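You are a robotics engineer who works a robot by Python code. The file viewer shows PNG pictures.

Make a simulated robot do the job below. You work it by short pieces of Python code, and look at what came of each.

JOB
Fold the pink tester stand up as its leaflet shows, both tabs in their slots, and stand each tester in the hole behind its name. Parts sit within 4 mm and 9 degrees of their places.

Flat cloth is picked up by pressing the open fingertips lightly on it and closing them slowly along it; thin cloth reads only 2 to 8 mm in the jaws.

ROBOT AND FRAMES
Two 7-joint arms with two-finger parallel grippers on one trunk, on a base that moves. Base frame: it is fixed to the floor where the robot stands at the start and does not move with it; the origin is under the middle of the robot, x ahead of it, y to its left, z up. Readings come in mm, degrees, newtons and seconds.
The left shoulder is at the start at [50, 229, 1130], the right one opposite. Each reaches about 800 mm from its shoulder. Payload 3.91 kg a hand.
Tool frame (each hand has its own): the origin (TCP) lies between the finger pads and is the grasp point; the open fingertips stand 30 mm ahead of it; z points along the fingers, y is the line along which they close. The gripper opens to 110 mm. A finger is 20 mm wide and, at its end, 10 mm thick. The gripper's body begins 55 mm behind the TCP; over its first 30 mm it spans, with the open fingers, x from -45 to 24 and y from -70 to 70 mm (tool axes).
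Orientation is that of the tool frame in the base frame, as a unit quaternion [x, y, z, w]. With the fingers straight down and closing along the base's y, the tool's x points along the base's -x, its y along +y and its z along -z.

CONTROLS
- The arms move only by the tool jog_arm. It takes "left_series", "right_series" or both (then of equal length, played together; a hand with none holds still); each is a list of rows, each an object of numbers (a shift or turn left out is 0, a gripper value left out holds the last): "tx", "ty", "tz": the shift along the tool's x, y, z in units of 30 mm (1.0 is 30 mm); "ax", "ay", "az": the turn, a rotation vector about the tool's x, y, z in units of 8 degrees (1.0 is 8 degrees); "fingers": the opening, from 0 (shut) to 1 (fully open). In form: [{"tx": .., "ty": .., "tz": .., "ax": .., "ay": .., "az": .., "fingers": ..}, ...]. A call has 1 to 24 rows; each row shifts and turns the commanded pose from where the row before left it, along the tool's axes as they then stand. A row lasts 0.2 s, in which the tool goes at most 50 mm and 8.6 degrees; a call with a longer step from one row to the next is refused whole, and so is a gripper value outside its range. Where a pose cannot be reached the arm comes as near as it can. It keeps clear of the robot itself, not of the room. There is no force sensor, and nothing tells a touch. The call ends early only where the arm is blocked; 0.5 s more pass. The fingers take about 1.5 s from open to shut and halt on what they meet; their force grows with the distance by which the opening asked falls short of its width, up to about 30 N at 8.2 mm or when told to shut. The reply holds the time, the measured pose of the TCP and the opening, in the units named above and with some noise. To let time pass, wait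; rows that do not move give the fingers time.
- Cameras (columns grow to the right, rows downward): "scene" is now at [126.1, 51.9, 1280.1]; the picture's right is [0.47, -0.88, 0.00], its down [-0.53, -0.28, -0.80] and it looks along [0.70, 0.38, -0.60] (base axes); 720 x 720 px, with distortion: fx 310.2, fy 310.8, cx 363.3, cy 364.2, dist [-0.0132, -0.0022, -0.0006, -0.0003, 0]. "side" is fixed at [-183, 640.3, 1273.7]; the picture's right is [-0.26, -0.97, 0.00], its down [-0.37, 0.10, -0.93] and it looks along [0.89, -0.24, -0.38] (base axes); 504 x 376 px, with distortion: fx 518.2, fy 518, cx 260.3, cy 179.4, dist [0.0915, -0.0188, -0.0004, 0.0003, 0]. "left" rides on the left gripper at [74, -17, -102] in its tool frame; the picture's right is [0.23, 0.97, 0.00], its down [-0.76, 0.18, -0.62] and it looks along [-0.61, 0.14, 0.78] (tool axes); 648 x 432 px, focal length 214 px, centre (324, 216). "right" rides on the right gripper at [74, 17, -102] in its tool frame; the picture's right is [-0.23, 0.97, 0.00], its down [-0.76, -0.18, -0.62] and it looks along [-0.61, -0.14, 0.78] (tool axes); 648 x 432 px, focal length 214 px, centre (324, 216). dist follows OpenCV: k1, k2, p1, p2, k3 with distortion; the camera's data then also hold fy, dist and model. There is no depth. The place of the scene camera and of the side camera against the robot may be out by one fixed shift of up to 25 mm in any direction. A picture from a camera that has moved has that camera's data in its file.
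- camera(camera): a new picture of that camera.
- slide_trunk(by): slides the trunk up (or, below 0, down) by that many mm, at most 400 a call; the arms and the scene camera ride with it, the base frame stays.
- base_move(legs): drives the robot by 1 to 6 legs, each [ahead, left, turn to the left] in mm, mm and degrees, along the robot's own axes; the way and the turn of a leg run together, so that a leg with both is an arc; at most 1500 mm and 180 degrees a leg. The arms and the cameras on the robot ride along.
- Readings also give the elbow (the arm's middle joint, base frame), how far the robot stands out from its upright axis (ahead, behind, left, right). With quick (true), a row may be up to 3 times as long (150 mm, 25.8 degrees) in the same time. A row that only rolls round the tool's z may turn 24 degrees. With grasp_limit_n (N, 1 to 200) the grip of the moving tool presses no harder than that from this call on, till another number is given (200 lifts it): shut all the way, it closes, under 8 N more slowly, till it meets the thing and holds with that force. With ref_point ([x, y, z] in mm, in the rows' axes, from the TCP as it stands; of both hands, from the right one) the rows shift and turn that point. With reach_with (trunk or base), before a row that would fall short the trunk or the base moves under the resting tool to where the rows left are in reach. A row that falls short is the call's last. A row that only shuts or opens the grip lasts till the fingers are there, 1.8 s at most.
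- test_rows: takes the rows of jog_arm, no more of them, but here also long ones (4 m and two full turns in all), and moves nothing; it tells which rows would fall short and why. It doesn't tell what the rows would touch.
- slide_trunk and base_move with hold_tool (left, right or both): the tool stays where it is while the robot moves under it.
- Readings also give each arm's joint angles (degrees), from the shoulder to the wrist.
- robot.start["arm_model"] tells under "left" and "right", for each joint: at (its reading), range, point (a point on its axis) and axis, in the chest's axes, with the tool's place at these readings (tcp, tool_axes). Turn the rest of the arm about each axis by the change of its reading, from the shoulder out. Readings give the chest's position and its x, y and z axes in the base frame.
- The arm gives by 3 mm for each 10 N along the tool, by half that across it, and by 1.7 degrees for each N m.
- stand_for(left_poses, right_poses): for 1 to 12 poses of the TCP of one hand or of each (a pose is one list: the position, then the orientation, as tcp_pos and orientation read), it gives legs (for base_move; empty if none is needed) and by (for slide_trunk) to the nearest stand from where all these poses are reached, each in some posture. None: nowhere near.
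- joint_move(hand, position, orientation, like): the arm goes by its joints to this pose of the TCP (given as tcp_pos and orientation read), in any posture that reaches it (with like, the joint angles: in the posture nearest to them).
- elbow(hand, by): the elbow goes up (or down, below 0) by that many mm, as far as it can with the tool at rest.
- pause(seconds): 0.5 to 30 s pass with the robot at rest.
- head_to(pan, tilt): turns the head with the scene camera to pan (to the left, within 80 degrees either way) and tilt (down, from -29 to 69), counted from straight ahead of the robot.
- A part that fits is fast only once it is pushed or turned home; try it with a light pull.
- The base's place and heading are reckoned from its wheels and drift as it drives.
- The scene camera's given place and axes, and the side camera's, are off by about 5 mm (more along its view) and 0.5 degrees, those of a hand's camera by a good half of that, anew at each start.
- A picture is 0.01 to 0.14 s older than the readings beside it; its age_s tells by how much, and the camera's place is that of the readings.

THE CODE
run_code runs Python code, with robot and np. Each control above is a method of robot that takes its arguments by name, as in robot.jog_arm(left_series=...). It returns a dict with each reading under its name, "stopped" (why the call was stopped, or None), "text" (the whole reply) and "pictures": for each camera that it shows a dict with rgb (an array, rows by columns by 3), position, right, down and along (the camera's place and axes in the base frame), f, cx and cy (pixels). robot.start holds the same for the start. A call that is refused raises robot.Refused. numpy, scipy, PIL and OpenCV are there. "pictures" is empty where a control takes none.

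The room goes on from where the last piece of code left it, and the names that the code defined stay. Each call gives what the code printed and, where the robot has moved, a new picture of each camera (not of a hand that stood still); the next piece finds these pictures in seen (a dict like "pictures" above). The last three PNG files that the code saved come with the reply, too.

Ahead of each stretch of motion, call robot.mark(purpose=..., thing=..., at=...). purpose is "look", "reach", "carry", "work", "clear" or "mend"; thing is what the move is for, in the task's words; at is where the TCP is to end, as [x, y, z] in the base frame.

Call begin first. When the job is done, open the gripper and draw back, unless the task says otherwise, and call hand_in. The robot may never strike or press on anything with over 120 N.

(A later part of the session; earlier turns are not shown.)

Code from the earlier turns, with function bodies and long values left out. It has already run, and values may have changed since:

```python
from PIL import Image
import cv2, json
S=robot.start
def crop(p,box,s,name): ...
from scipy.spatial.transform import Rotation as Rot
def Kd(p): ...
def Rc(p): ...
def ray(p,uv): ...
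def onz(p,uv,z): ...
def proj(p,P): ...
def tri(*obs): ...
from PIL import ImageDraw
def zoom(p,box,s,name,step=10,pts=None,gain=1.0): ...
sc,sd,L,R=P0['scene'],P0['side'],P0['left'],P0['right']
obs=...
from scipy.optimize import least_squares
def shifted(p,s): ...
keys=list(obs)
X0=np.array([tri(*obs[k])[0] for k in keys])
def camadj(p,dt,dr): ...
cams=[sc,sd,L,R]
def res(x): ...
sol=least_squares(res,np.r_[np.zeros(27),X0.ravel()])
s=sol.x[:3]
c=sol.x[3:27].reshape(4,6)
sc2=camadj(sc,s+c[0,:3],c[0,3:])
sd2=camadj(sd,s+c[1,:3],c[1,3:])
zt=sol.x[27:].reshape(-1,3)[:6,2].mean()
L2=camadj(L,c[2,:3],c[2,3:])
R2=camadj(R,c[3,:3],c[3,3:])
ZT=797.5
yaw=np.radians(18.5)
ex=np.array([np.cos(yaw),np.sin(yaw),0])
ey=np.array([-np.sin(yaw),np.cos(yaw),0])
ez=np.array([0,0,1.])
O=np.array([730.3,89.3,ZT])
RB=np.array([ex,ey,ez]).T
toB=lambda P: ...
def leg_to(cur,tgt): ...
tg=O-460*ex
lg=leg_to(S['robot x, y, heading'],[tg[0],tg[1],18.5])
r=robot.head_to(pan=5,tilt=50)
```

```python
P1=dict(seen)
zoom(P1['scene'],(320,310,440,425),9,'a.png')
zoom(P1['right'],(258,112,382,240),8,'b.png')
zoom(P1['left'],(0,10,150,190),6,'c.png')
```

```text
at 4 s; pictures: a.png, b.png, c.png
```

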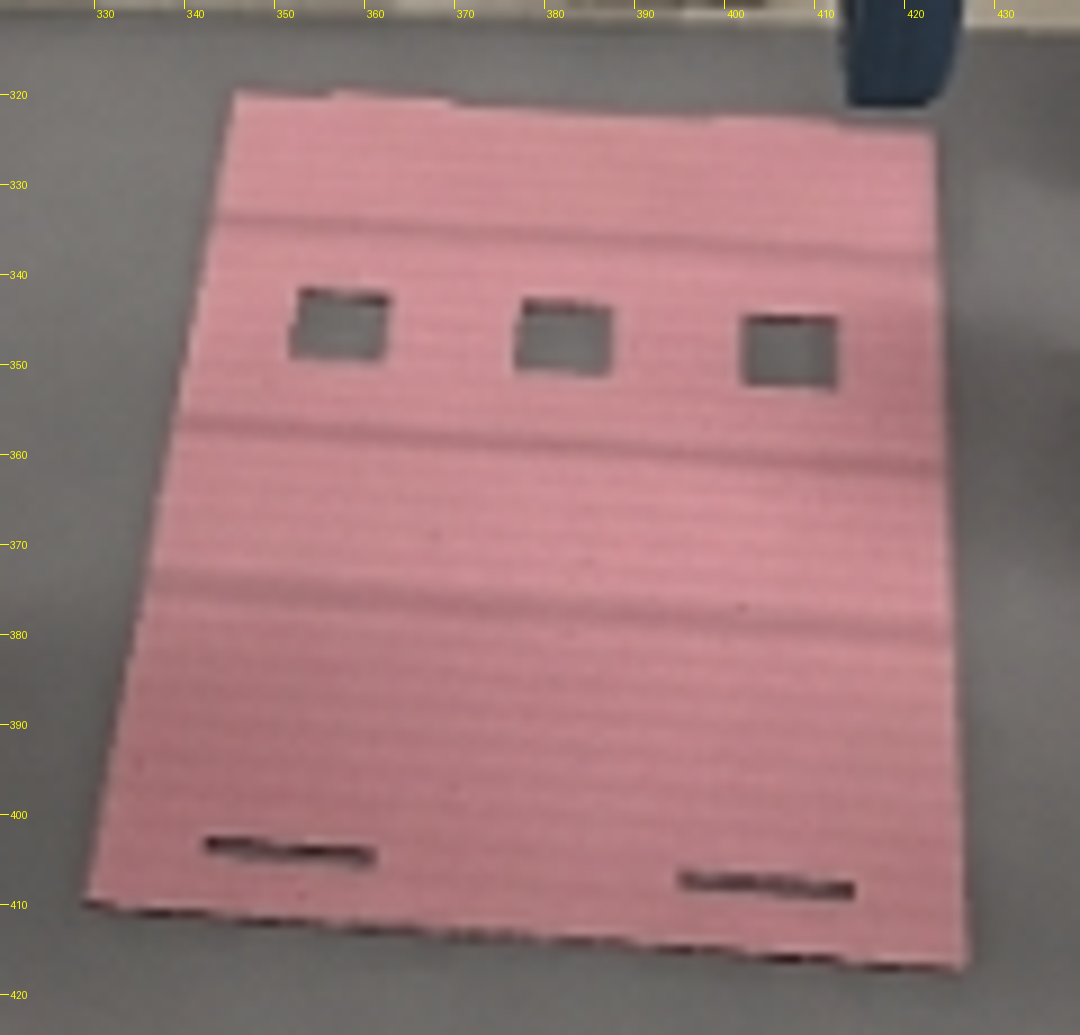

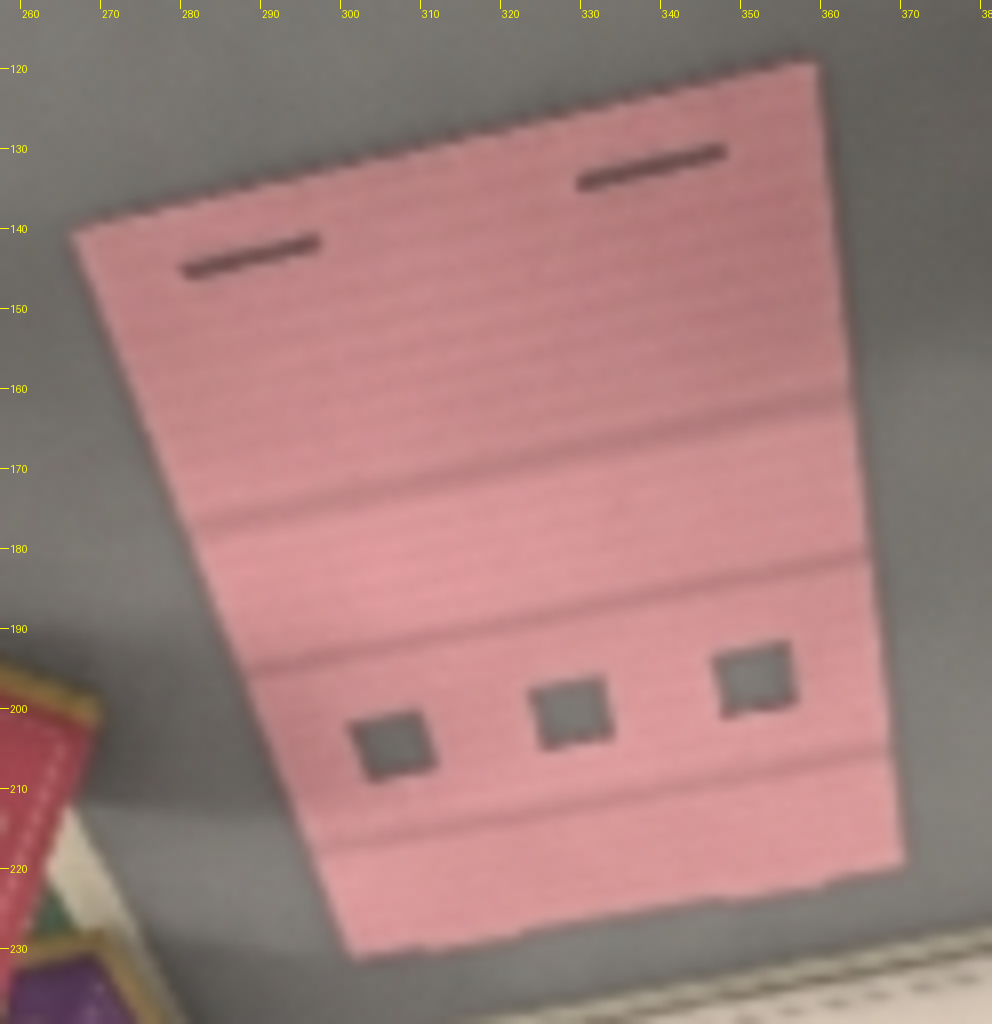

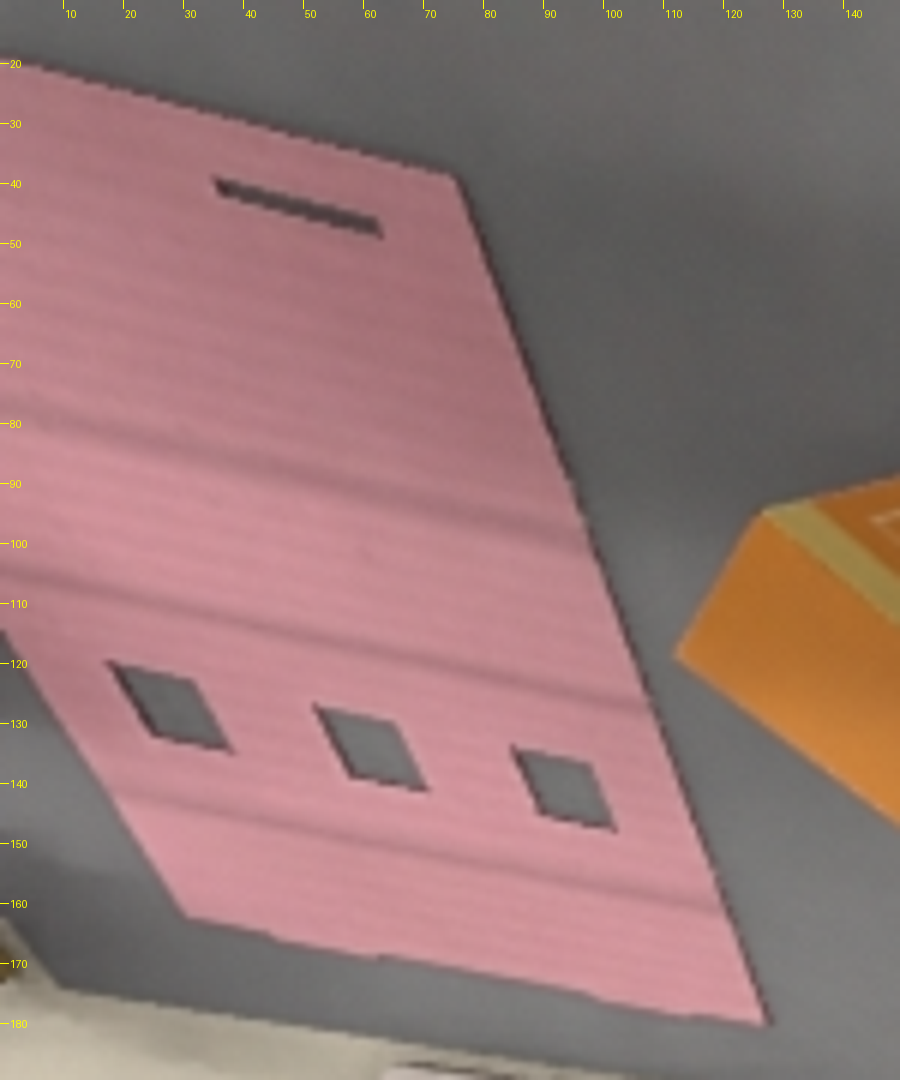

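```python
def camloc(p,e,shift=0):
    q=dict(p);M=Rc(p);q['position']=np.array(p['position'])+M@e[:3]+shift
    M=M@Rot.from_rotvec(np.radians(e[3:])).as_matrix()
    q['right'],q['down'],q['along']=M.T;return q
# blank model: W, Lb, back, top, front, holeX, pitch, hole, slotX, slotY0, slotY1
def bpts(g):
    W,Lb,a,b,cf,hx,hp,hs,sx,s0,s1=g;w=W/2
    d=dict(NL=(-Lb,w),NR=(-Lb,-w),FL=(a+b+cf,w),FR=(a+b+cf,-w),c1L=(0,w),c1R=(0,-w),c2L=(a,w),c2R=(a,-w),c3L=(a+b,w),c3R=(a+b,-w),
      slotL_l=(sx,s1),slotL_r=(sx,s0),slotR_l=(sx,-s0),slotR_r=(sx,-s1))
    for i,y in enumerate((hp,0,-hp)):
        for n,(u,v) in dict(nl=(-1,1),nr=(-1,-1),fl=(1,1),fr=(1,-1)).items(): d[f'h{i+1}{n}']=(hx+u*hs/2,y+v*hs/2)
    return {k:np.array([*v,0.]) for k,v in d.items()}
OB=[('scene',1,P1['scene'],dict(FL=(345.5,319.6),FR=(423.3,323.8),NL=(329,409.3),NR=(427.3,416.6),c1L=(335.8,374.3),c1R=(425.5,380),c2L=(339,356.4),c2R=(424.7,361.7),c3L=(343,333.7),c3R=(424,338.2),
  slotL_l=(342.2,403.4),slotL_r=(361.3,404.8),slotR_l=(394.9,407.2),slotR_r=(414.5,408.6),h1fl=(352.8,341.3),h1fr=(363.2,341.9),h1nl=(351.5,349.3),h1nr=(362.2,349.9),h2fl=(377.5,342.7),h2fr=(387.7,343.3),h2nl=(376.6,350.8),h2nr=(387.4,351.4),h3fl=(402,344.2),h3fr=(412.6,344.7),h3nl=(401.8,352.3),h3nr=(412.6,352.9))),
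 ('right',1,P1['right'],dict(NR=(266.3,140.6),NL=(359.8,118.8),FR=(301.4,231.7),FL=(370.8,219.7),c1R=(281,177.5),c1L=(364,160.8),c2R=(287.8,195.6),c2L=(366.2,180.8),c3R=(296.3,218),c3L=(369,205.4),slotR_r=(280,145.6),slotR_l=(297.5,141.6),slotL_r=(329.5,134.5),slotL_l=(348.3,130.2),
  h3nr=(300.8,201.6),h3nl=(310.3,200),h3fr=(303.3,209.4),h3fl=(312.5,207.6),h2nr=(323.4,197.6),h2nl=(333.1,195.8),h2fr=(325.1,205.5),h2fl=(334.6,203.7),h1nr=(346.4,193.3),h1nl=(356.4,191.5),h1fr=(347.7,201.4),h1fl=(357.4,199.6))),
 ('left',1,P1['left'],dict(NL=(75,38.7),FL=(127.6,180.3),FR=(30.5,162.3),c1L=(97.5,100),c2L=(107.7,127.3),c3L=(120.4,161.4),slotL_r=(35.5,40.3),slotL_l=(63,47.7),h3nr=(16.8,119.4),h3nl=(31.7,122.6),h3fr=(24.5,132.2),h3fl=(38.8,135.2),h2nr=(51.3,126.6),h2nl=(65.3,129.6),h2fr=(57.6,138.8),h2fl=(71,141.5),h1nr=(84.4,133.6),h1nl=(97.6,136.4),h1fr=(89.3,145.2),h1fl=(102.3,147.9))),
 ('left',0,L,{k:[uv for p,uv in obs[k] if p is L][0] for k in keys[:6]}),
 ('right',0,R,{k:[uv for p,uv in obs[k] if p is R][0] for k in keys[:6]}),
]
def bpose(x): return np.array([x[0],x[1],x[2]]),Rot.from_euler('z',x[3],degrees=True).as_matrix()
def res(x):
    g=x[:11];o,M=bpose(x[11:15]);E=dict(scene=x[15:21],left=x[21:27],right=x[27:33]);dr=x[33:36]
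    bp=bpts(g);r=[]
    for cam,t,p,d in OB:
        q=camloc(p,E[cam]);oo,MM=(o,M) if t else bpose(x[11:15]+np.array([dr[0],dr[1],0,dr[2]]))
        r+=list(((proj(q,[oo+MM@bp[k] for k in d])-np.array(list(d.values())))/0.3).ravel())
    r+=list(E['scene'][:3]/15)+list(E['scene'][3:]/0.4)
    for h in('left','right'): r+=list(E[h][:3]/1.8)+list(E[h][3:]/0.2)
    r+=list(dr/np.array([4,4,.4]))
    return np.array(r)
x0=np.r_[[161,76,43,56,45,71,48,21,-62,29,61],[730,89,799.5,18.5],np.zeros(21)]
sol=least_squares(res,x0);x=sol.x
np.set_printoptions(precision=2,suppress=True)
sg=np.sqrt(np.diag(np.linalg.inv(sol.jac.T@sol.jac)))
print(sol.cost,len(sol.fun));print(x[:11],sg[:11]);print(x[11:15],sg[11:15]);print(x[15:33].reshape(3,6));print(x[33:])
G=x[:11].copy();E=dict(scene=x[15:21].copy(),left=x[21:27].copy(),right=x[27:33].copy());BP=x[11:15].copy()
```

```text
43.30383867844291 189
[160.35  73.63  41.86  60.6   40.68  72.39  47.86  20.35 -59.74  28.28
  60.19] [1.2  0.62 0.49 0.63 0.55 0.62 0.36 0.2  0.52 0.28 0.49]
[723.61  92.3  802.97  18.5 ] [2.29 1.96 3.05 0.14]
[[10.67  8.8   7.85 -0.64 -0.23  0.69]
 [ 1.29 -0.48 -3.81  0.1  -0.16  0.26]
 [ 0.26  0.63  3.69  0.08  0.21 -0.05]]
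[-0.97 -1.6  -0.33]
at 4 s; pictures: none, as the robot has not moved
```

```python
from scipy.spatial.transform import Slerp
O=np.array([BP[0],BP[1],801.0]);RB=Rot.from_euler('z',18.5,degrees=True).as_matrix()
toB=lambda P:(np.array(P,float)-O)@RB
toW=lambda P:O+np.array(P,float)@RB.T
ST=r
def meas(h,rr=None):
    rr=rr or ST;return np.array(rr[h+'_tcp_pos'],float),Rot.from_quat(rr[h+'_orientation']).as_matrix()
def measB(h,rr=None):
    p,M=meas(h,rr);return toB(p),RB.T@M
CMD={h:measB(h) for h in('left','right')};GR={'left':110.,'right':110.}
def rot(ax,d): return Rot.from_euler(ax,d,degrees=True).as_matrix()
def axes(x,z):
    z=np.array(z,float);z/=np.linalg.norm(z);x=np.array(x,float);x-=z*(x@z);x/=np.linalg.norm(x);return np.array([x,np.cross(z,x),z]).T
def rows_from(start,poses):
    p,M=start;out=[]
    for q,N,g in poses:
        t=M.T@(q-p)/30;a=np.degrees(Rot.from_matrix(M.T@N).as_rotvec())/8
        d=dict(tx=t[0],ty=t[1],tz=t[2],ax=a[0],ay=a[1],az=a[2])
        if g is not None:d['fingers']=min(1,max(0,g/110))
        out.append({k:float(v) for k,v in d.items()});p,M=q,N
    return out
def path(h,wps,n,g=None,ease=True,start=None):
    # smooth path through waypoints [(p,M)], n rows
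    from scipy.interpolate import PchipInterpolator
    W=[start or CMD[h]]+[(np.array(p,float),M) for p,M in wps]
    d=[max(np.linalg.norm(b[0]-a[0])/45,np.degrees(Rot.from_matrix(a[1].T@b[1]).magnitude())/8,1e-3) for a,b in zip(W,W[1:])]
    s=np.r_[0,np.cumsum(d)]/sum(d)
    f=PchipInterpolator(s,np.array([w[0] for w in W]));sl=Slerp(s,Rot.from_matrix([w[1] for w in W]))
    t=np.arange(1,n+1)/n
    if ease:t=0.55*t+0.45*(3*t**2-2*t**3)
    t=np.clip(t,0,s[-1])
    return [(f(u),sl(u).as_matrix(),None if g is None else GR[h]+(g-GR[h])*min(1,1.3*u)) for u in t]
def report():
    for h in('left','right'):
        p,M=measB(h);e=np.degrees(Rot.from_matrix(M@CMD[h][1].T).as_rotvec())
        print(h,'tcp',p.round(1),'tip',(p+30*M[:,2]).round(1),'err',(p-CMD[h][0]).round(1),e.round(1),'w',ST[h+'_gripper_width'],'q',ST[h+'_joint angles'],'elb',toB(ST[h+'_elbow']).round(0))
def go(left=None,right=None,test=False,**kw):
    global ST
    a={}
    if left:a['left_series']=rows_from(CMD['left'],left)
    if right:a['right_series']=rows_from(CMD['right'],right)
    if test:
        t=robot.test_rows(**a);print(t['text']);return t
    ST=robot.jog_arm(**a,**kw)
    for h,s in(('left',left),('right',right)):
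        if s:
            CMD[h]=(s[-1][0].copy(),s[-1][1].copy())
            gs=[w[2] for w in s if w[2] is not None]
            if gs:GR[h]=gs[-1]
    if ST['stopped']:print('STOPPED',ST['stopped'],ST['text'])
    report();return ST
def mark(pu,th,pB): robot.mark(purpose=pu,thing=th,at=[float(v) for v in toW(pB)])
AM=S['arm_model']
def fk(h,q,rr=None):
    rr=rr or ST;m=AM[h];T=np.eye(4);pts=[]
    for i in range(7):
        p=np.array(m['point'][i]);a=np.array(m['axis'][i]);pts.append(T[:3,:3]@p+T[:3,3])
        Ri=Rot.from_rotvec(a/np.linalg.norm(a)*np.radians(q[i]-m['at'][i])).as_matrix();Ti=np.eye(4);Ti[:3,:3]=Ri;Ti[:3,3]=p-Ri@p;T=T@Ti
    C=np.array(rr['chest axes']).T;c0=np.array(rr['chest position'])
    tcp=T[:3,:3]@np.array(m['tcp'])+T[:3,3];M=T[:3,:3]@np.array(m['tool_axes']).T
    return toB(c0+C@tcp),RB.T@C@M,toB(c0+np.array(pts)@C.T)
def ik(h,p,M,q0,rr=None):
    lo,hi=np.array(AM[h]['range']).T
    def f(q):
        a,b,_=fk(h,q,rr);return np.r_[a-p,np.degrees(Rot.from_matrix(b@M.T).as_rotvec())*3,(q-q0)*0.02]
    s=least_squares(f,np.clip(q0,lo+3,hi-3),bounds=(lo+2,hi-2));return s.x,np.linalg.norm(s.fun[:6])
def MA(tilt,up=True,yw=0):
    t=np.radians(tilt);return rot('z',yw)@axes(np.array([0,np.cos(t),np.sin(t)])*(1 if up else -1),[0,np.sin(t),-np.cos(t)])
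def MB(t): return rot('y',t)@axes([0,1,0],[0,0,-1])
print(MB(2.5))
for up,tl in((True,55),(False,45)):
    M=MA(tl,up);pp=path('right',[(np.array([-90,-150,90]),M)],18);q=np.array(ST['right_joint angles'])
    for p,N,_ in pp:q,e=ik('right',p,N,q)
    print(up,q,e,fk('right',q)[2][3]);go(right=pp,test=True)
pp=path('left',[([40,150,200],rot('z',25)@MB(0)),([105,0,70],MB(2.5))],18,100);go(left=pp,test=True)
report()
```

```text
[[ 0.    1.   -0.04]
 [ 1.    0.    0.  ]
 [ 0.   -0.04 -1.  ]]
True [ 59.36  70.28 -80.71 118.44 -57.55  42.76 -67.94] 0.0010996881332052248 [-292.39 -516.71  268.73]
every row is in reach
False [ 114.08   56.6  -145.    132.5  -123.74   12.11 -170.  ] 51.94514635625016 [-229.18 -483.41  387.34]
right hand would fall short: row 13, 14, 15, 16, 17, 18 (row 13: joint 7 at its end (1 is at the shoulder); short by 7.0 mm and 3.0 degrees; another posture of the arm reaches the last pose; with reach_with the robot looks for a place from which the rows are in reach)
left hand would fall short: row 11, 12, 13, 14, 15, 16, 17, 18 (row 11: joint 1, 2 at its end (1 is at the shoulder); short by 7.0 mm and 1.0 degrees; another posture of the arm reaches the last pose; with reach_with the robot looks for a place from which the rows are in reach)
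left tcp [-68.3 419.8 263.4] tip [-68.3 419.8 233.4] err [0. 0. 0.] [0. 0. 0.] w 110.0 q [-13.6, 117.2, 16.8, 103.1, 116.1, -85.6, 19.4] elb [-357.  497.  467.]
right tcp [-103.5   25.7  271.3] tip [-103.5   25.7  241.3] err [0. 0. 0.] [0. 0. 0.] w 110.1 q [104.4, 11.4, -80.4, 101.8, -73.5, 98.9, -87.1] elb [-108. -268.  410.]
at 4 s; pictures: scene, side
```

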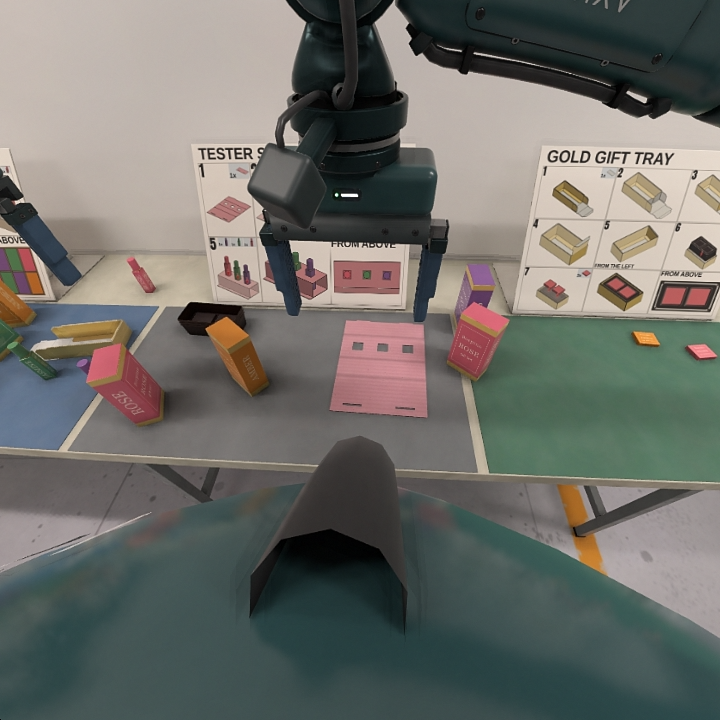

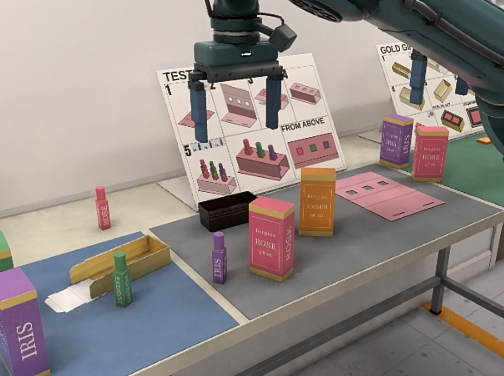

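```python
rng=np.random.default_rng(0)
lo,hi=np.array(AM['left']['range']).T
tp,tM=np.array([85,20,190.]),MB(2.5)
sols=[]
for i in range(40):
    q,e=ik('left',tp,tM,rng.uniform(lo,hi))
    if e<0.5: sols.append(q)
sols.sort(key=lambda q:np.abs(q-np.array(ST['left_joint angles'])).max())
for q in sols[:16]: print(q.round(0),fk('left',q)[2][3].round(0),np.minimum(q-lo,hi-q).min().round(0))
```

```text
[ 92.   7. -84.  62.  91. -98. -36.] [-98. 249. 343.] 17.0
[  79.    3.  -58.   62.   66. -113.  -39.] [-101.  226.  279.] 2.0
[  79.    3.  -58.   62.   65. -113.  -39.] [-101.  226.  278.] 2.0
[  79.    3.  -58.   62.   65. -113.  -39.] [-101.  226.  279.] 2.0
[  79.    3.  -58.   62.   65. -113.  -39.] [-101.  226.  279.] 2.0
[ 123.   -7. -145.   62.  -26.   69.  126.] [-140.  181.  480.] 2.0
[ 123.   -7. -145.   62.  -26.   69.  126.] [-140.  181.  480.] 2.0
[ 94.   8. -87.  62. -86.  96. 144.] [-99. 250. 353.] 19.0
[  79.    3.  -58.   62. -115.  113.  141.] [-101.  226.  279.] 2.0
[  79.    3.  -58.   62. -115.  113.  141.] [-101.  226.  279.] 2.0
at 4 s; pictures: none, as the robot has not moved
```

```python
q0=np.array(ST['left_joint angles'])
for tp in ([60,60,170.],[80,30,150.]):
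    q1,e=ik('left',np.array(tp),MB(2.5),np.array([85,15,-75,70,85,-90,-36.]));print(q1,e)
    for t in np.linspace(0,1,9):
        a,b,pts=fk('left',q0+(q1-q0)*t);print(round(t,2),a.round(0),b[:,2].round(2),pts[3].round(0),pts[5].round(0))
```

```text
[  86.61   17.02  -78.93   76.17   86.54 -100.31  -31.84] 0.0016312091214737963
0.0 [-68. 419. 263.] [ 0. -0. -1.] [-357.  499.  467.] [-68. 419. 453.]
0.12 [-83. 466. 231.] [ 0.04 -0.14 -0.99] [-389.  525.  409.] [-91. 492. 420.]
0.25 [-83. 472. 182.] [ 0.05 -0.28 -0.96] [-393.  535.  342.] [-94. 526. 364.]
0.38 [-64. 440. 133.] [ 0.03 -0.42 -0.91] [-368.  530.  280.] [-69. 519. 306.]
0.5 [-30. 376. 101.] [-0.04 -0.5  -0.87] [-319.  508.  234.] [-23. 471. 266.]
0.62 [  7. 294.  93.] [-0.12 -0.5  -0.86] [-257.  472.  215.] [ 30. 389. 256.]
0.75 [ 35. 206. 106.] [-0.18 -0.41 -0.89] [-192.  423.  224.] [ 69. 284. 276.]
0.88 [ 52. 125. 134.] [-0.17 -0.24 -0.96] [-139.  365.  260.] [ 84. 170. 316.]
1.0 [ 60.  60. 170.] [-0.04 -0.   -1.  ] [-107.  300.  315.] [ 68.  60. 360.]
[ 85.62   9.91 -80.23  66.09  84.43 -97.89 -34.95] 0.0022157290836333724
0.0 [-68. 419. 263.] [ 0. -0. -1.] [-357.  499.  467.] [-68. 419. 453.]
0.12 [-81. 472. 228.] [ 0.05 -0.15 -0.99] [-389.  526.  404.] [-90. 500. 416.]
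0.25 [-78. 481. 171.] [ 0.07 -0.31 -0.95] [-391.  536.  332.] [-91. 539. 352.]
0.38 [-55. 446. 115.] [ 0.04 -0.44 -0.89] [-363.  526.  266.] [-63. 530. 285.]
0.5 [-17. 375.  77.] [-0.03 -0.53 -0.85] [-310.  499.  220.] [-11. 476. 238.]
0.62 [ 23. 283.  66.] [-0.13 -0.53 -0.84] [-244.  456.  201.] [ 47. 385. 225.]
0.75 [ 53. 187.  79.] [-0.2  -0.44 -0.88] [-178.  400.  213.] [ 91. 270. 246.]
0.88 [ 71. 100. 109.] [-0.18 -0.25 -0.95] [-127.  334.  252.] [106. 147. 290.]
1.0 [ 80.  30. 150.] [-0.04 -0.   -1.  ] [-100.  262.  309.] [ 88.  30. 340.]
at 4 s; pictures: none, as the robot has not moved
```

```python
cal=lambda n,p=None:camloc(p or seen[n],E[n])
def ortho(p,xr,yr,z,s,name=None,step=20,gain=1.0):
    # top view: up = +X, right = -Y
    xs=np.arange(xr[1],xr[0],-1/s);ys=np.arange(yr[1],yr[0],-1/s)
    YY,XX=np.meshgrid(ys,xs);P=toW(np.stack([XX.ravel(),YY.ravel(),np.full(XX.size,z)],1))
    K,d=Kd(p);c=(P-np.array(p['position']))@Rc(p);n=c[:,:2]/c[:,2:]
    r2=(n**2).sum(1,keepdims=True);x_,y_=n[:,:1],n[:,1:]
    nd=n*(1+d[0]*r2+d[1]*r2**2)+np.hstack([2*d[2]*x_*y_+d[3]*(r2+2*x_**2),d[2]*(r2+2*y_**2)+2*d[3]*x_*y_])
    uv=nd*[K[0,0],K[1,1]]+K[:2,2];uv[c[:,2]<1]=-10
    a=cv2.remap(p['rgb'],uv[:,0].reshape(XX.shape).astype('f4'),uv[:,1].reshape(XX.shape).astype('f4'),cv2.INTER_CUBIC)
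    im=Image.fromarray(np.clip(a*gain,0,255).astype(np.uint8));dr=ImageDraw.Draw(im)
    for x in range(int(np.ceil(xr[0]/step))*step,int(xr[1]),step):
        v=(xr[1]-x)*s;dr.line([0,v,8,v],fill=(255,255,0));dr.text((10,v-5),str(x),fill=(255,255,0))
    for y in range(int(np.ceil(yr[0]/step))*step,int(yr[1]),step):
        u=(yr[1]-y)*s;dr.line([u,0,u,8],fill=(255,255,0));dr.text((u-8,10),str(y),fill=(255,255,0))
    if name:im.save(name)
    return im
ortho(cal('scene'),(-200,300),(-300,420),0,1.7,'a.png',40)
ortho(cal('scene'),(-200,300),(-300,420),122,1.7,'b.png',40)
ortho(cal('left',P1['left']),(-200,300),(100,820),0,1.7,'c.png',40)
```

```text
at 4 s; pictures: a.png, b.png, c.png
```

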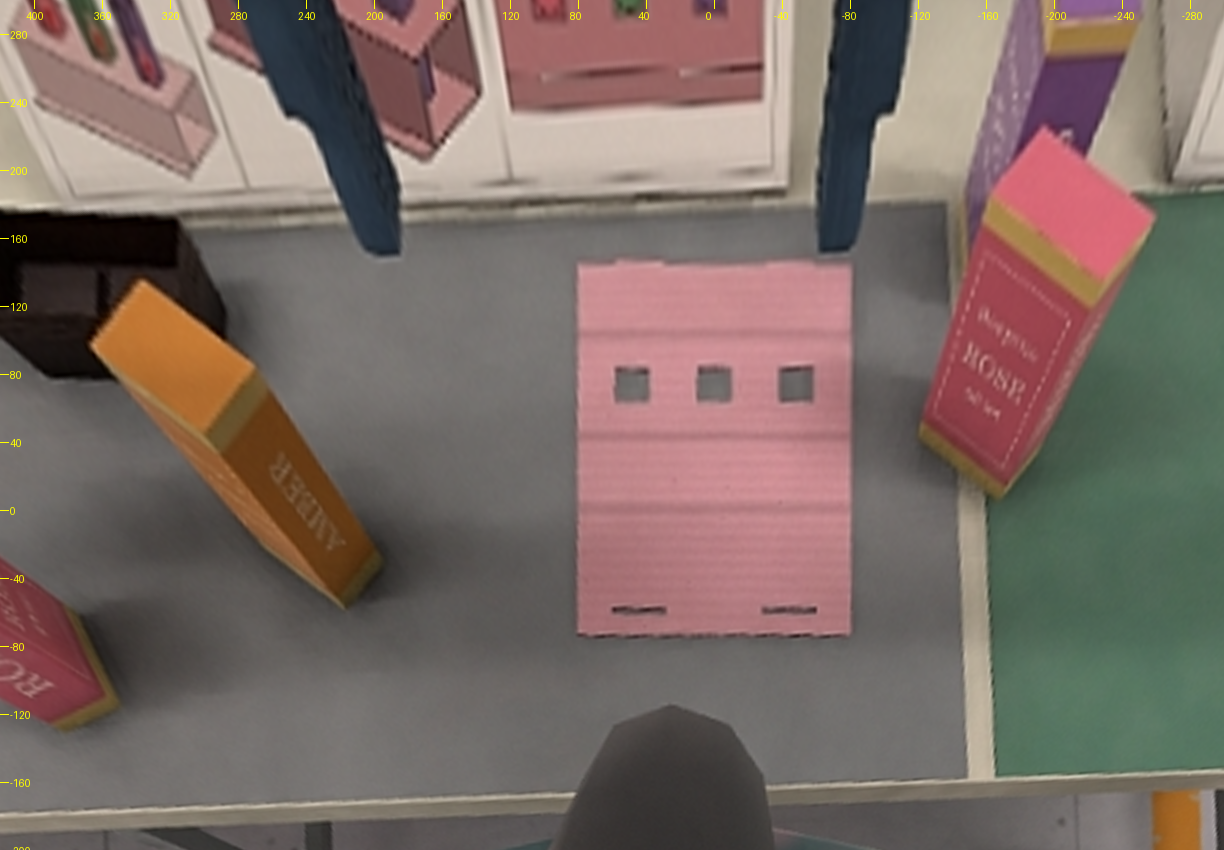

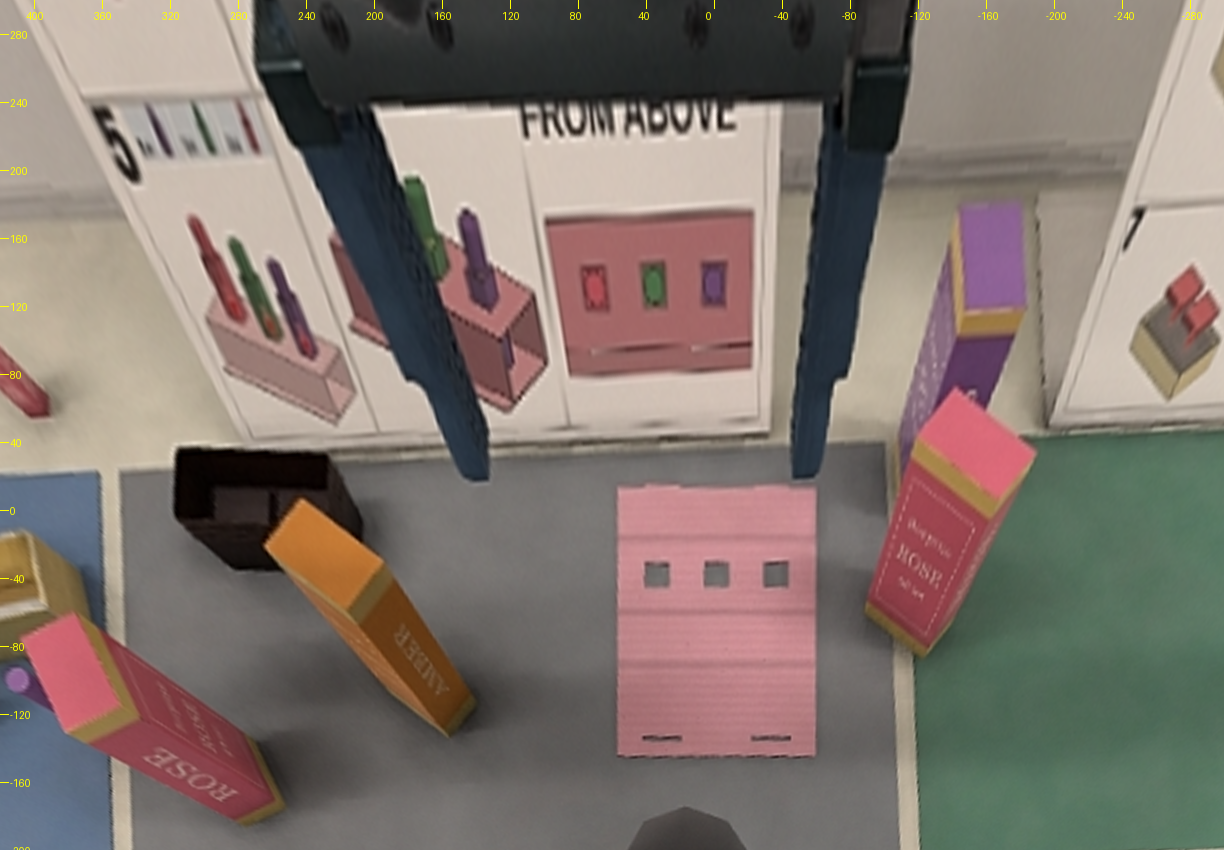

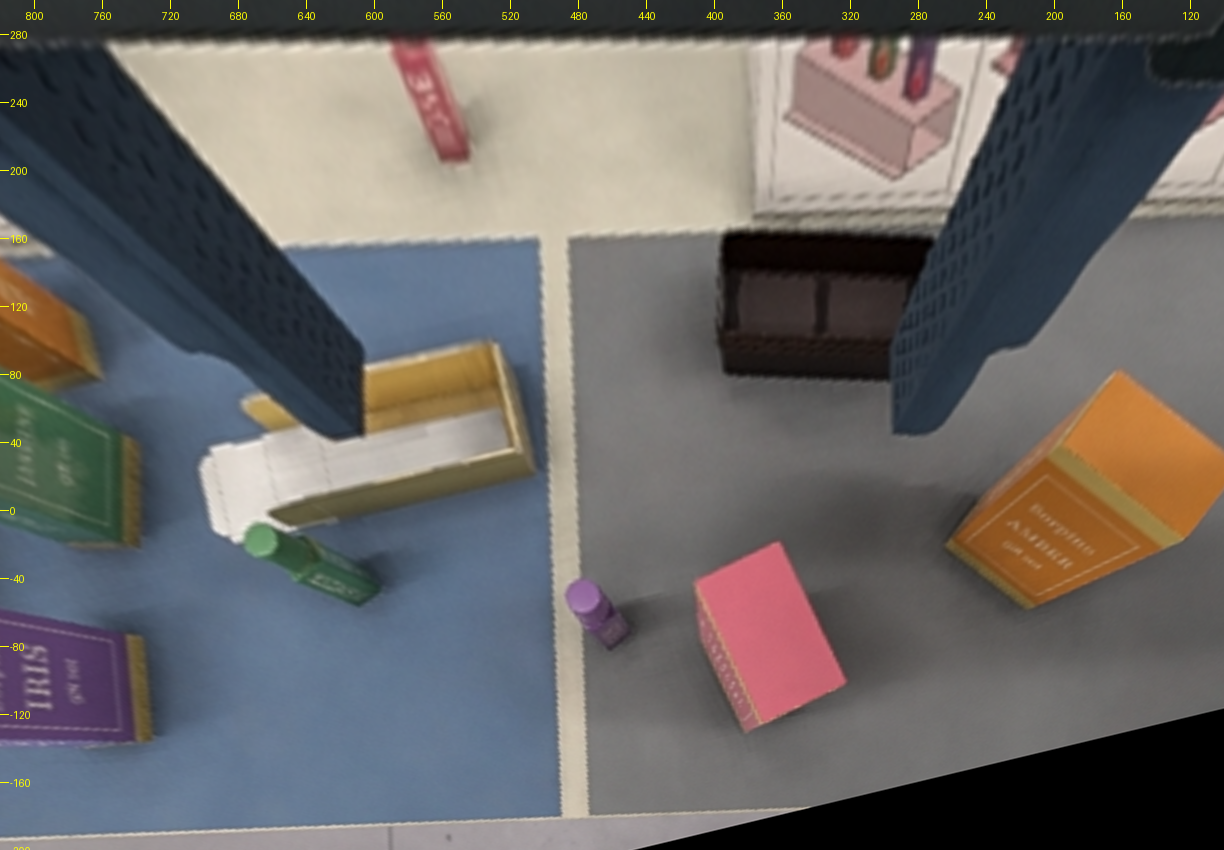

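```python
mark('reach','pink tester stand: base panel',[-88,-125,85])
pp=path('right',[([-98,-95,175],MA(45)@rot('z',-12)),([-88,-125,85],MA(55))],18,18)
q=np.array(ST['right_joint angles'])
for p,N,_ in pp[::2]:
    q,e=ik('right',p,N,q);print(p.round(0),N[:,2].round(2),N[:,0].round(2),q.round(0),round(e,1))
t=go(right=pp,test=True)
if 'every row' in t['text']: go(right=pp)
```

```text
[-104.   22.  271.] [-0.02  0.03 -1.  ] [-1.    0.04  0.02] [104.  13. -80. 102. -73.  98. -85.] 0.0
[-103.   11.  269.] [-0.07  0.1  -0.99] [-0.98  0.18  0.09] [102.  17. -79. 104. -71.  95. -79.] 0.0
[-103.   -3.  263.] [-0.11  0.21 -0.97] [-0.93  0.33  0.18] [ 99.  23. -78. 108. -70.  90. -71.] 0.0
[-103.  -20.  253.] [-0.14  0.33 -0.93] [-0.83  0.48  0.29] [ 96.  31. -77. 112. -69.  84. -63.] 0.0
[-102.  -40.  236.] [-0.14  0.45 -0.88] [-0.68  0.6   0.41] [ 91.  39. -77. 117. -70.  77. -56.] 0.0
[-101.  -61.  216.] [-0.1   0.57 -0.82] [-0.51  0.68  0.53] [ 86.  48. -77. 122. -71.  68. -50.] 0.0
[-99. -82. 192.] [-0.05  0.66 -0.75] [-0.32  0.7   0.64] [ 80.  57. -78. 126. -73.  59. -45.] 0.0
[ -97. -101.  163.] [-0.    0.73 -0.68] [-0.16  0.67  0.72] [ 74.  63. -80. 127. -72.  50. -45.] 0.0
[ -91. -118.  108.] [-0.   0.8 -0.6] [-0.05  0.6   0.8 ] [ 64.  66. -81. 122. -66.  43. -57.] 0.0
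every row is in reach
left tcp [-68.4 419.9 263.3] tip [-68.4 419.9 233.3] err [-0.1  0.1 -0.1] [0. 0. 0.] w 110.0 q [-13.5, 117.2, 16.8, 103.1, 116.1, -85.7, 19.4] elb [-357.  497.  467.]
right tcp [ -88.2 -126.2   83.6] tip [ -88.3 -101.6   66.4] err [-0.2 -1.2 -1.4] [ 0.1 -0.2  0.3] w 18.5 q [57.1, 66.3, -78.9, 118.6, -63.1, 41.2, -62.7] elb [-277. -509.  254.]
at 8 s; pictures: scene, right, side
```

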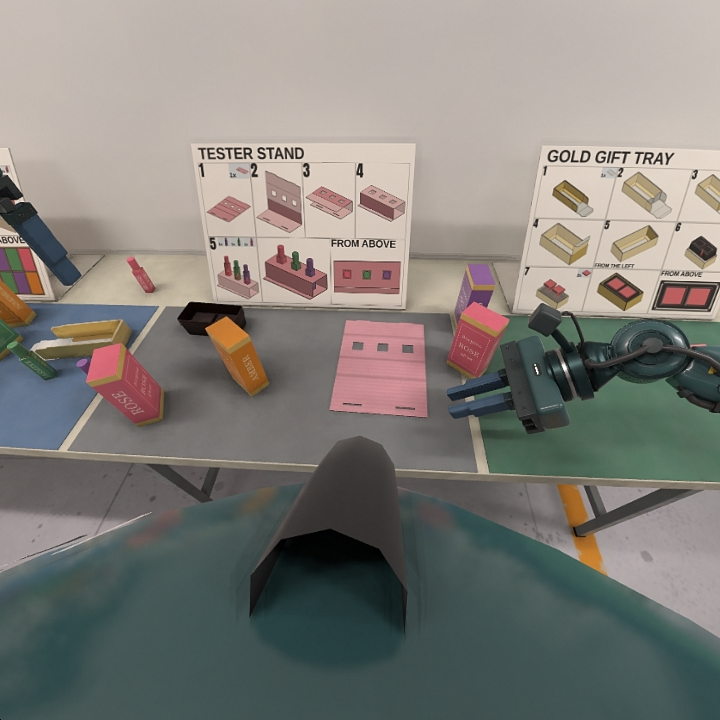

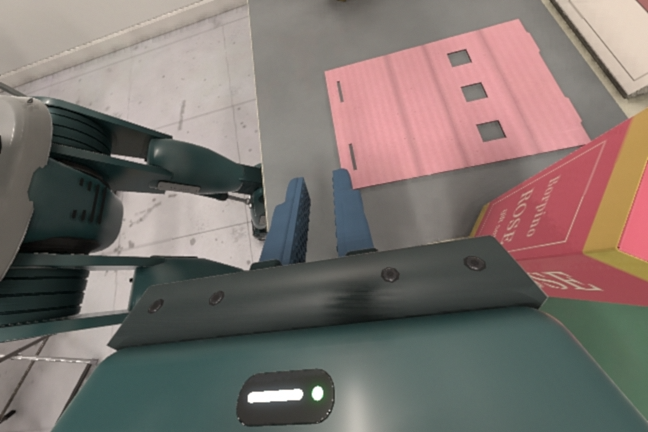

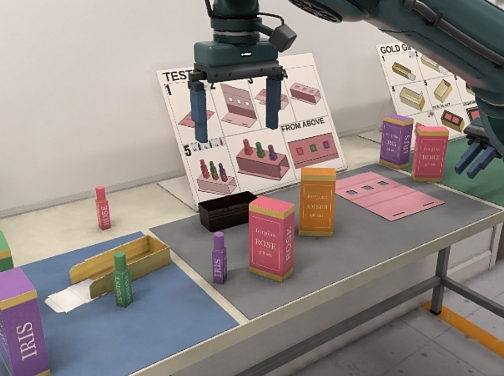

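```python
P2=dict(seen)
tp=np.array([40,90,235.]);tM=rot('x',-8)@MB(0)
for tM in (rot('x',-8)@MB(0),MB(0),rot('y',-8)@MB(0),rot('y',-10)@rot('x',-10)@MB(0)):
    q1,e=ik('left',tp,tM,np.array([90,18,-80,76,86,-98,-32.]));print(q1,e,tM[:,2])
def jm(h,p,M,like):
    global ST
    ST=robot.joint_move(hand=h,position=[float(v) for v in toW(p)],orientation=[float(v) for v in Rot.from_matrix(RB@M).as_quat()],like=[float(v) for v in like])
    CMD[h]=(np.array(p,float),M);print(ST['stopped']);report()
mark('reach','pink tester stand: far edge of the blank',[105,-10,60])
jm('left',tp,tM,q1)
```

```text
[ 90.74  27.23 -73.8   86.9   93.92 -99.66 -29.92] 0.0027258709729062365 [ 0.   -0.14 -0.99]
[  93.32   23.62  -77.15   84.76   91.81 -104.39  -28.88] 0.001913925401107921 [ 0.  0. -1.]
[  93.45   26.21  -77.53   92.01   86.26 -100.5   -25.57] 0.003701905791187957 [ 0.14  0.   -0.99]
[ 89.87  31.46 -73.37  96.2   87.18 -93.11 -27.27] 0.005115712270382404 [ 0.17 -0.17 -0.97]
None
left tcp [ 39.6  90.7 235.1] tip [ 44.8  85.5 206. ] err [-0.4  0.7  0.1] [ 0. -0.  0.] w 110.0 q [88.9, 31.2, -72.1, 96.0, 86.4, -93.9, -27.6] elb [-133.  371.  329.]
right tcp [ -88.3 -126.3   83.5] tip [ -88.3 -101.7   66.3] err [-0.3 -1.3 -1.5] [ 0.1 -0.1  0.2] w 18.5 q [58.8, 66.3, -80.8, 118.6, -62.5, 40.7, -63.1] elb [-278. -508.  259.]
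at 12 s; pictures: scene, left, side
```

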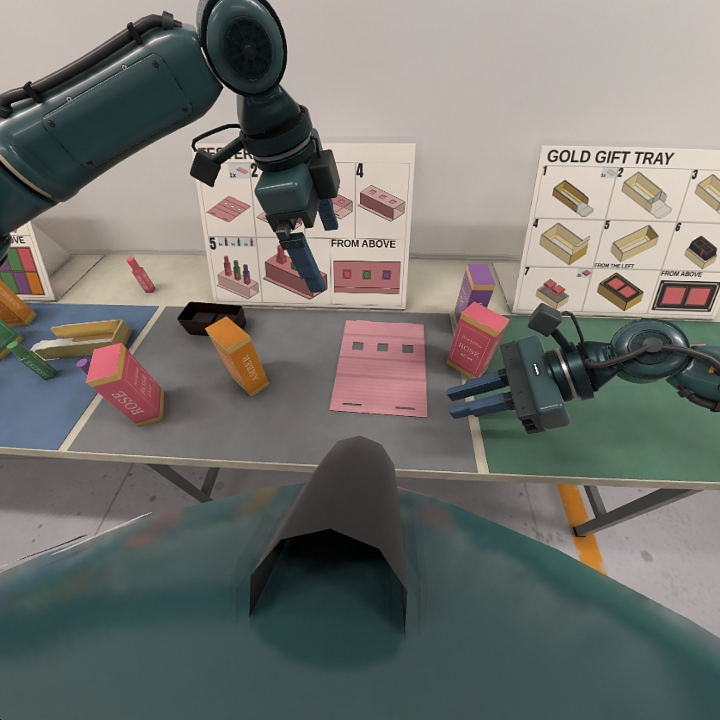

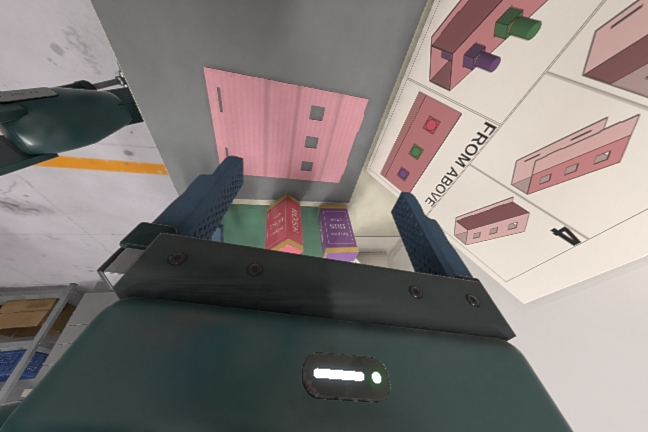

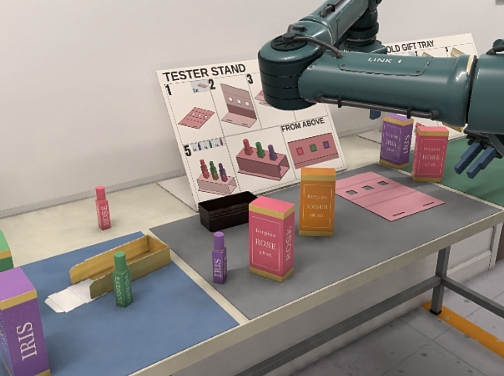

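```python
P3=dict(seen)
pp=path('left',[([90,15,120],MB(1)),([104,0,52],MB(2.5))],11,100)
t=go(left=pp,test=True)
if 'every row' in t['text']: go(left=pp)
```

```text
every row is in reach
left tcp [104.9  -0.5  51.5] tip [103.7  -0.5  21.5] err [ 0.9 -0.5 -0.5] [-0.  -0.1 -0.1] w 100.0 q [77.5, -0.6, -83.1, 47.4, 77.9, -88.3, -43.1] elb [-103.  209.  267.]
right tcp [ -88.3 -126.3   83.5] tip [ -88.3 -101.8   66.3] err [-0.3 -1.3 -1.5] [-0.1 -0.2  0.3] w 18.5 q [58.8, 66.3, -80.8, 118.6, -62.5, 40.7, -63.1] elb [-278. -508.  259.]
at 15 s; pictures: scene, left, side
```

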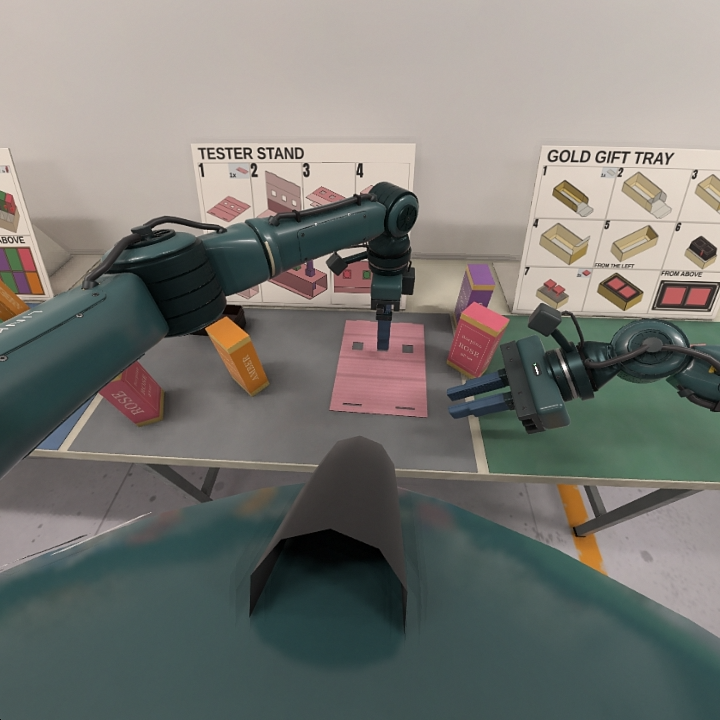

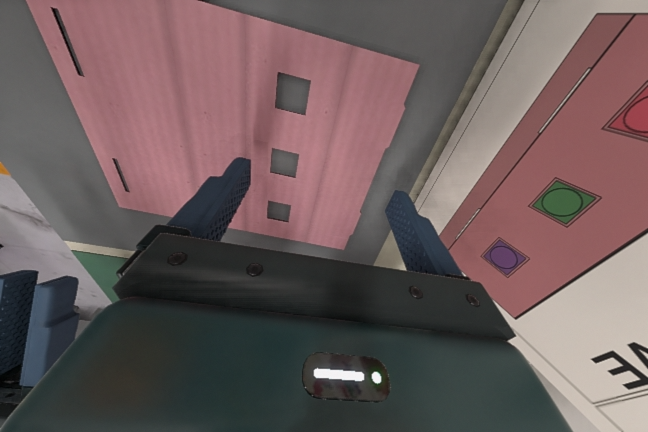

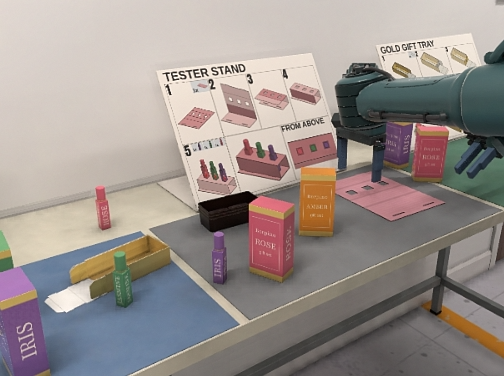

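```python
P4=dict(seen)
def predict(n,p):
    o,M=bpose(BP);bp=bpts(G);return {k:proj(cal(n,p),o+M@v)[0] for k,v in bp.items()}
zoom(P4['left'],(220,50,440,260),5,'a.png',pts=predict('left',P4['left']).values())
zoom(P2['right'],(315,10,600,200),4,'b.png',pts=predict('right',P2['right']).values())
zoom(P4['left'],(0,0,180,320),4,'c.png',pts=predict('left',P4['left']).values())
```

```text
at 15 s; pictures: a.png, b.png, c.png
```

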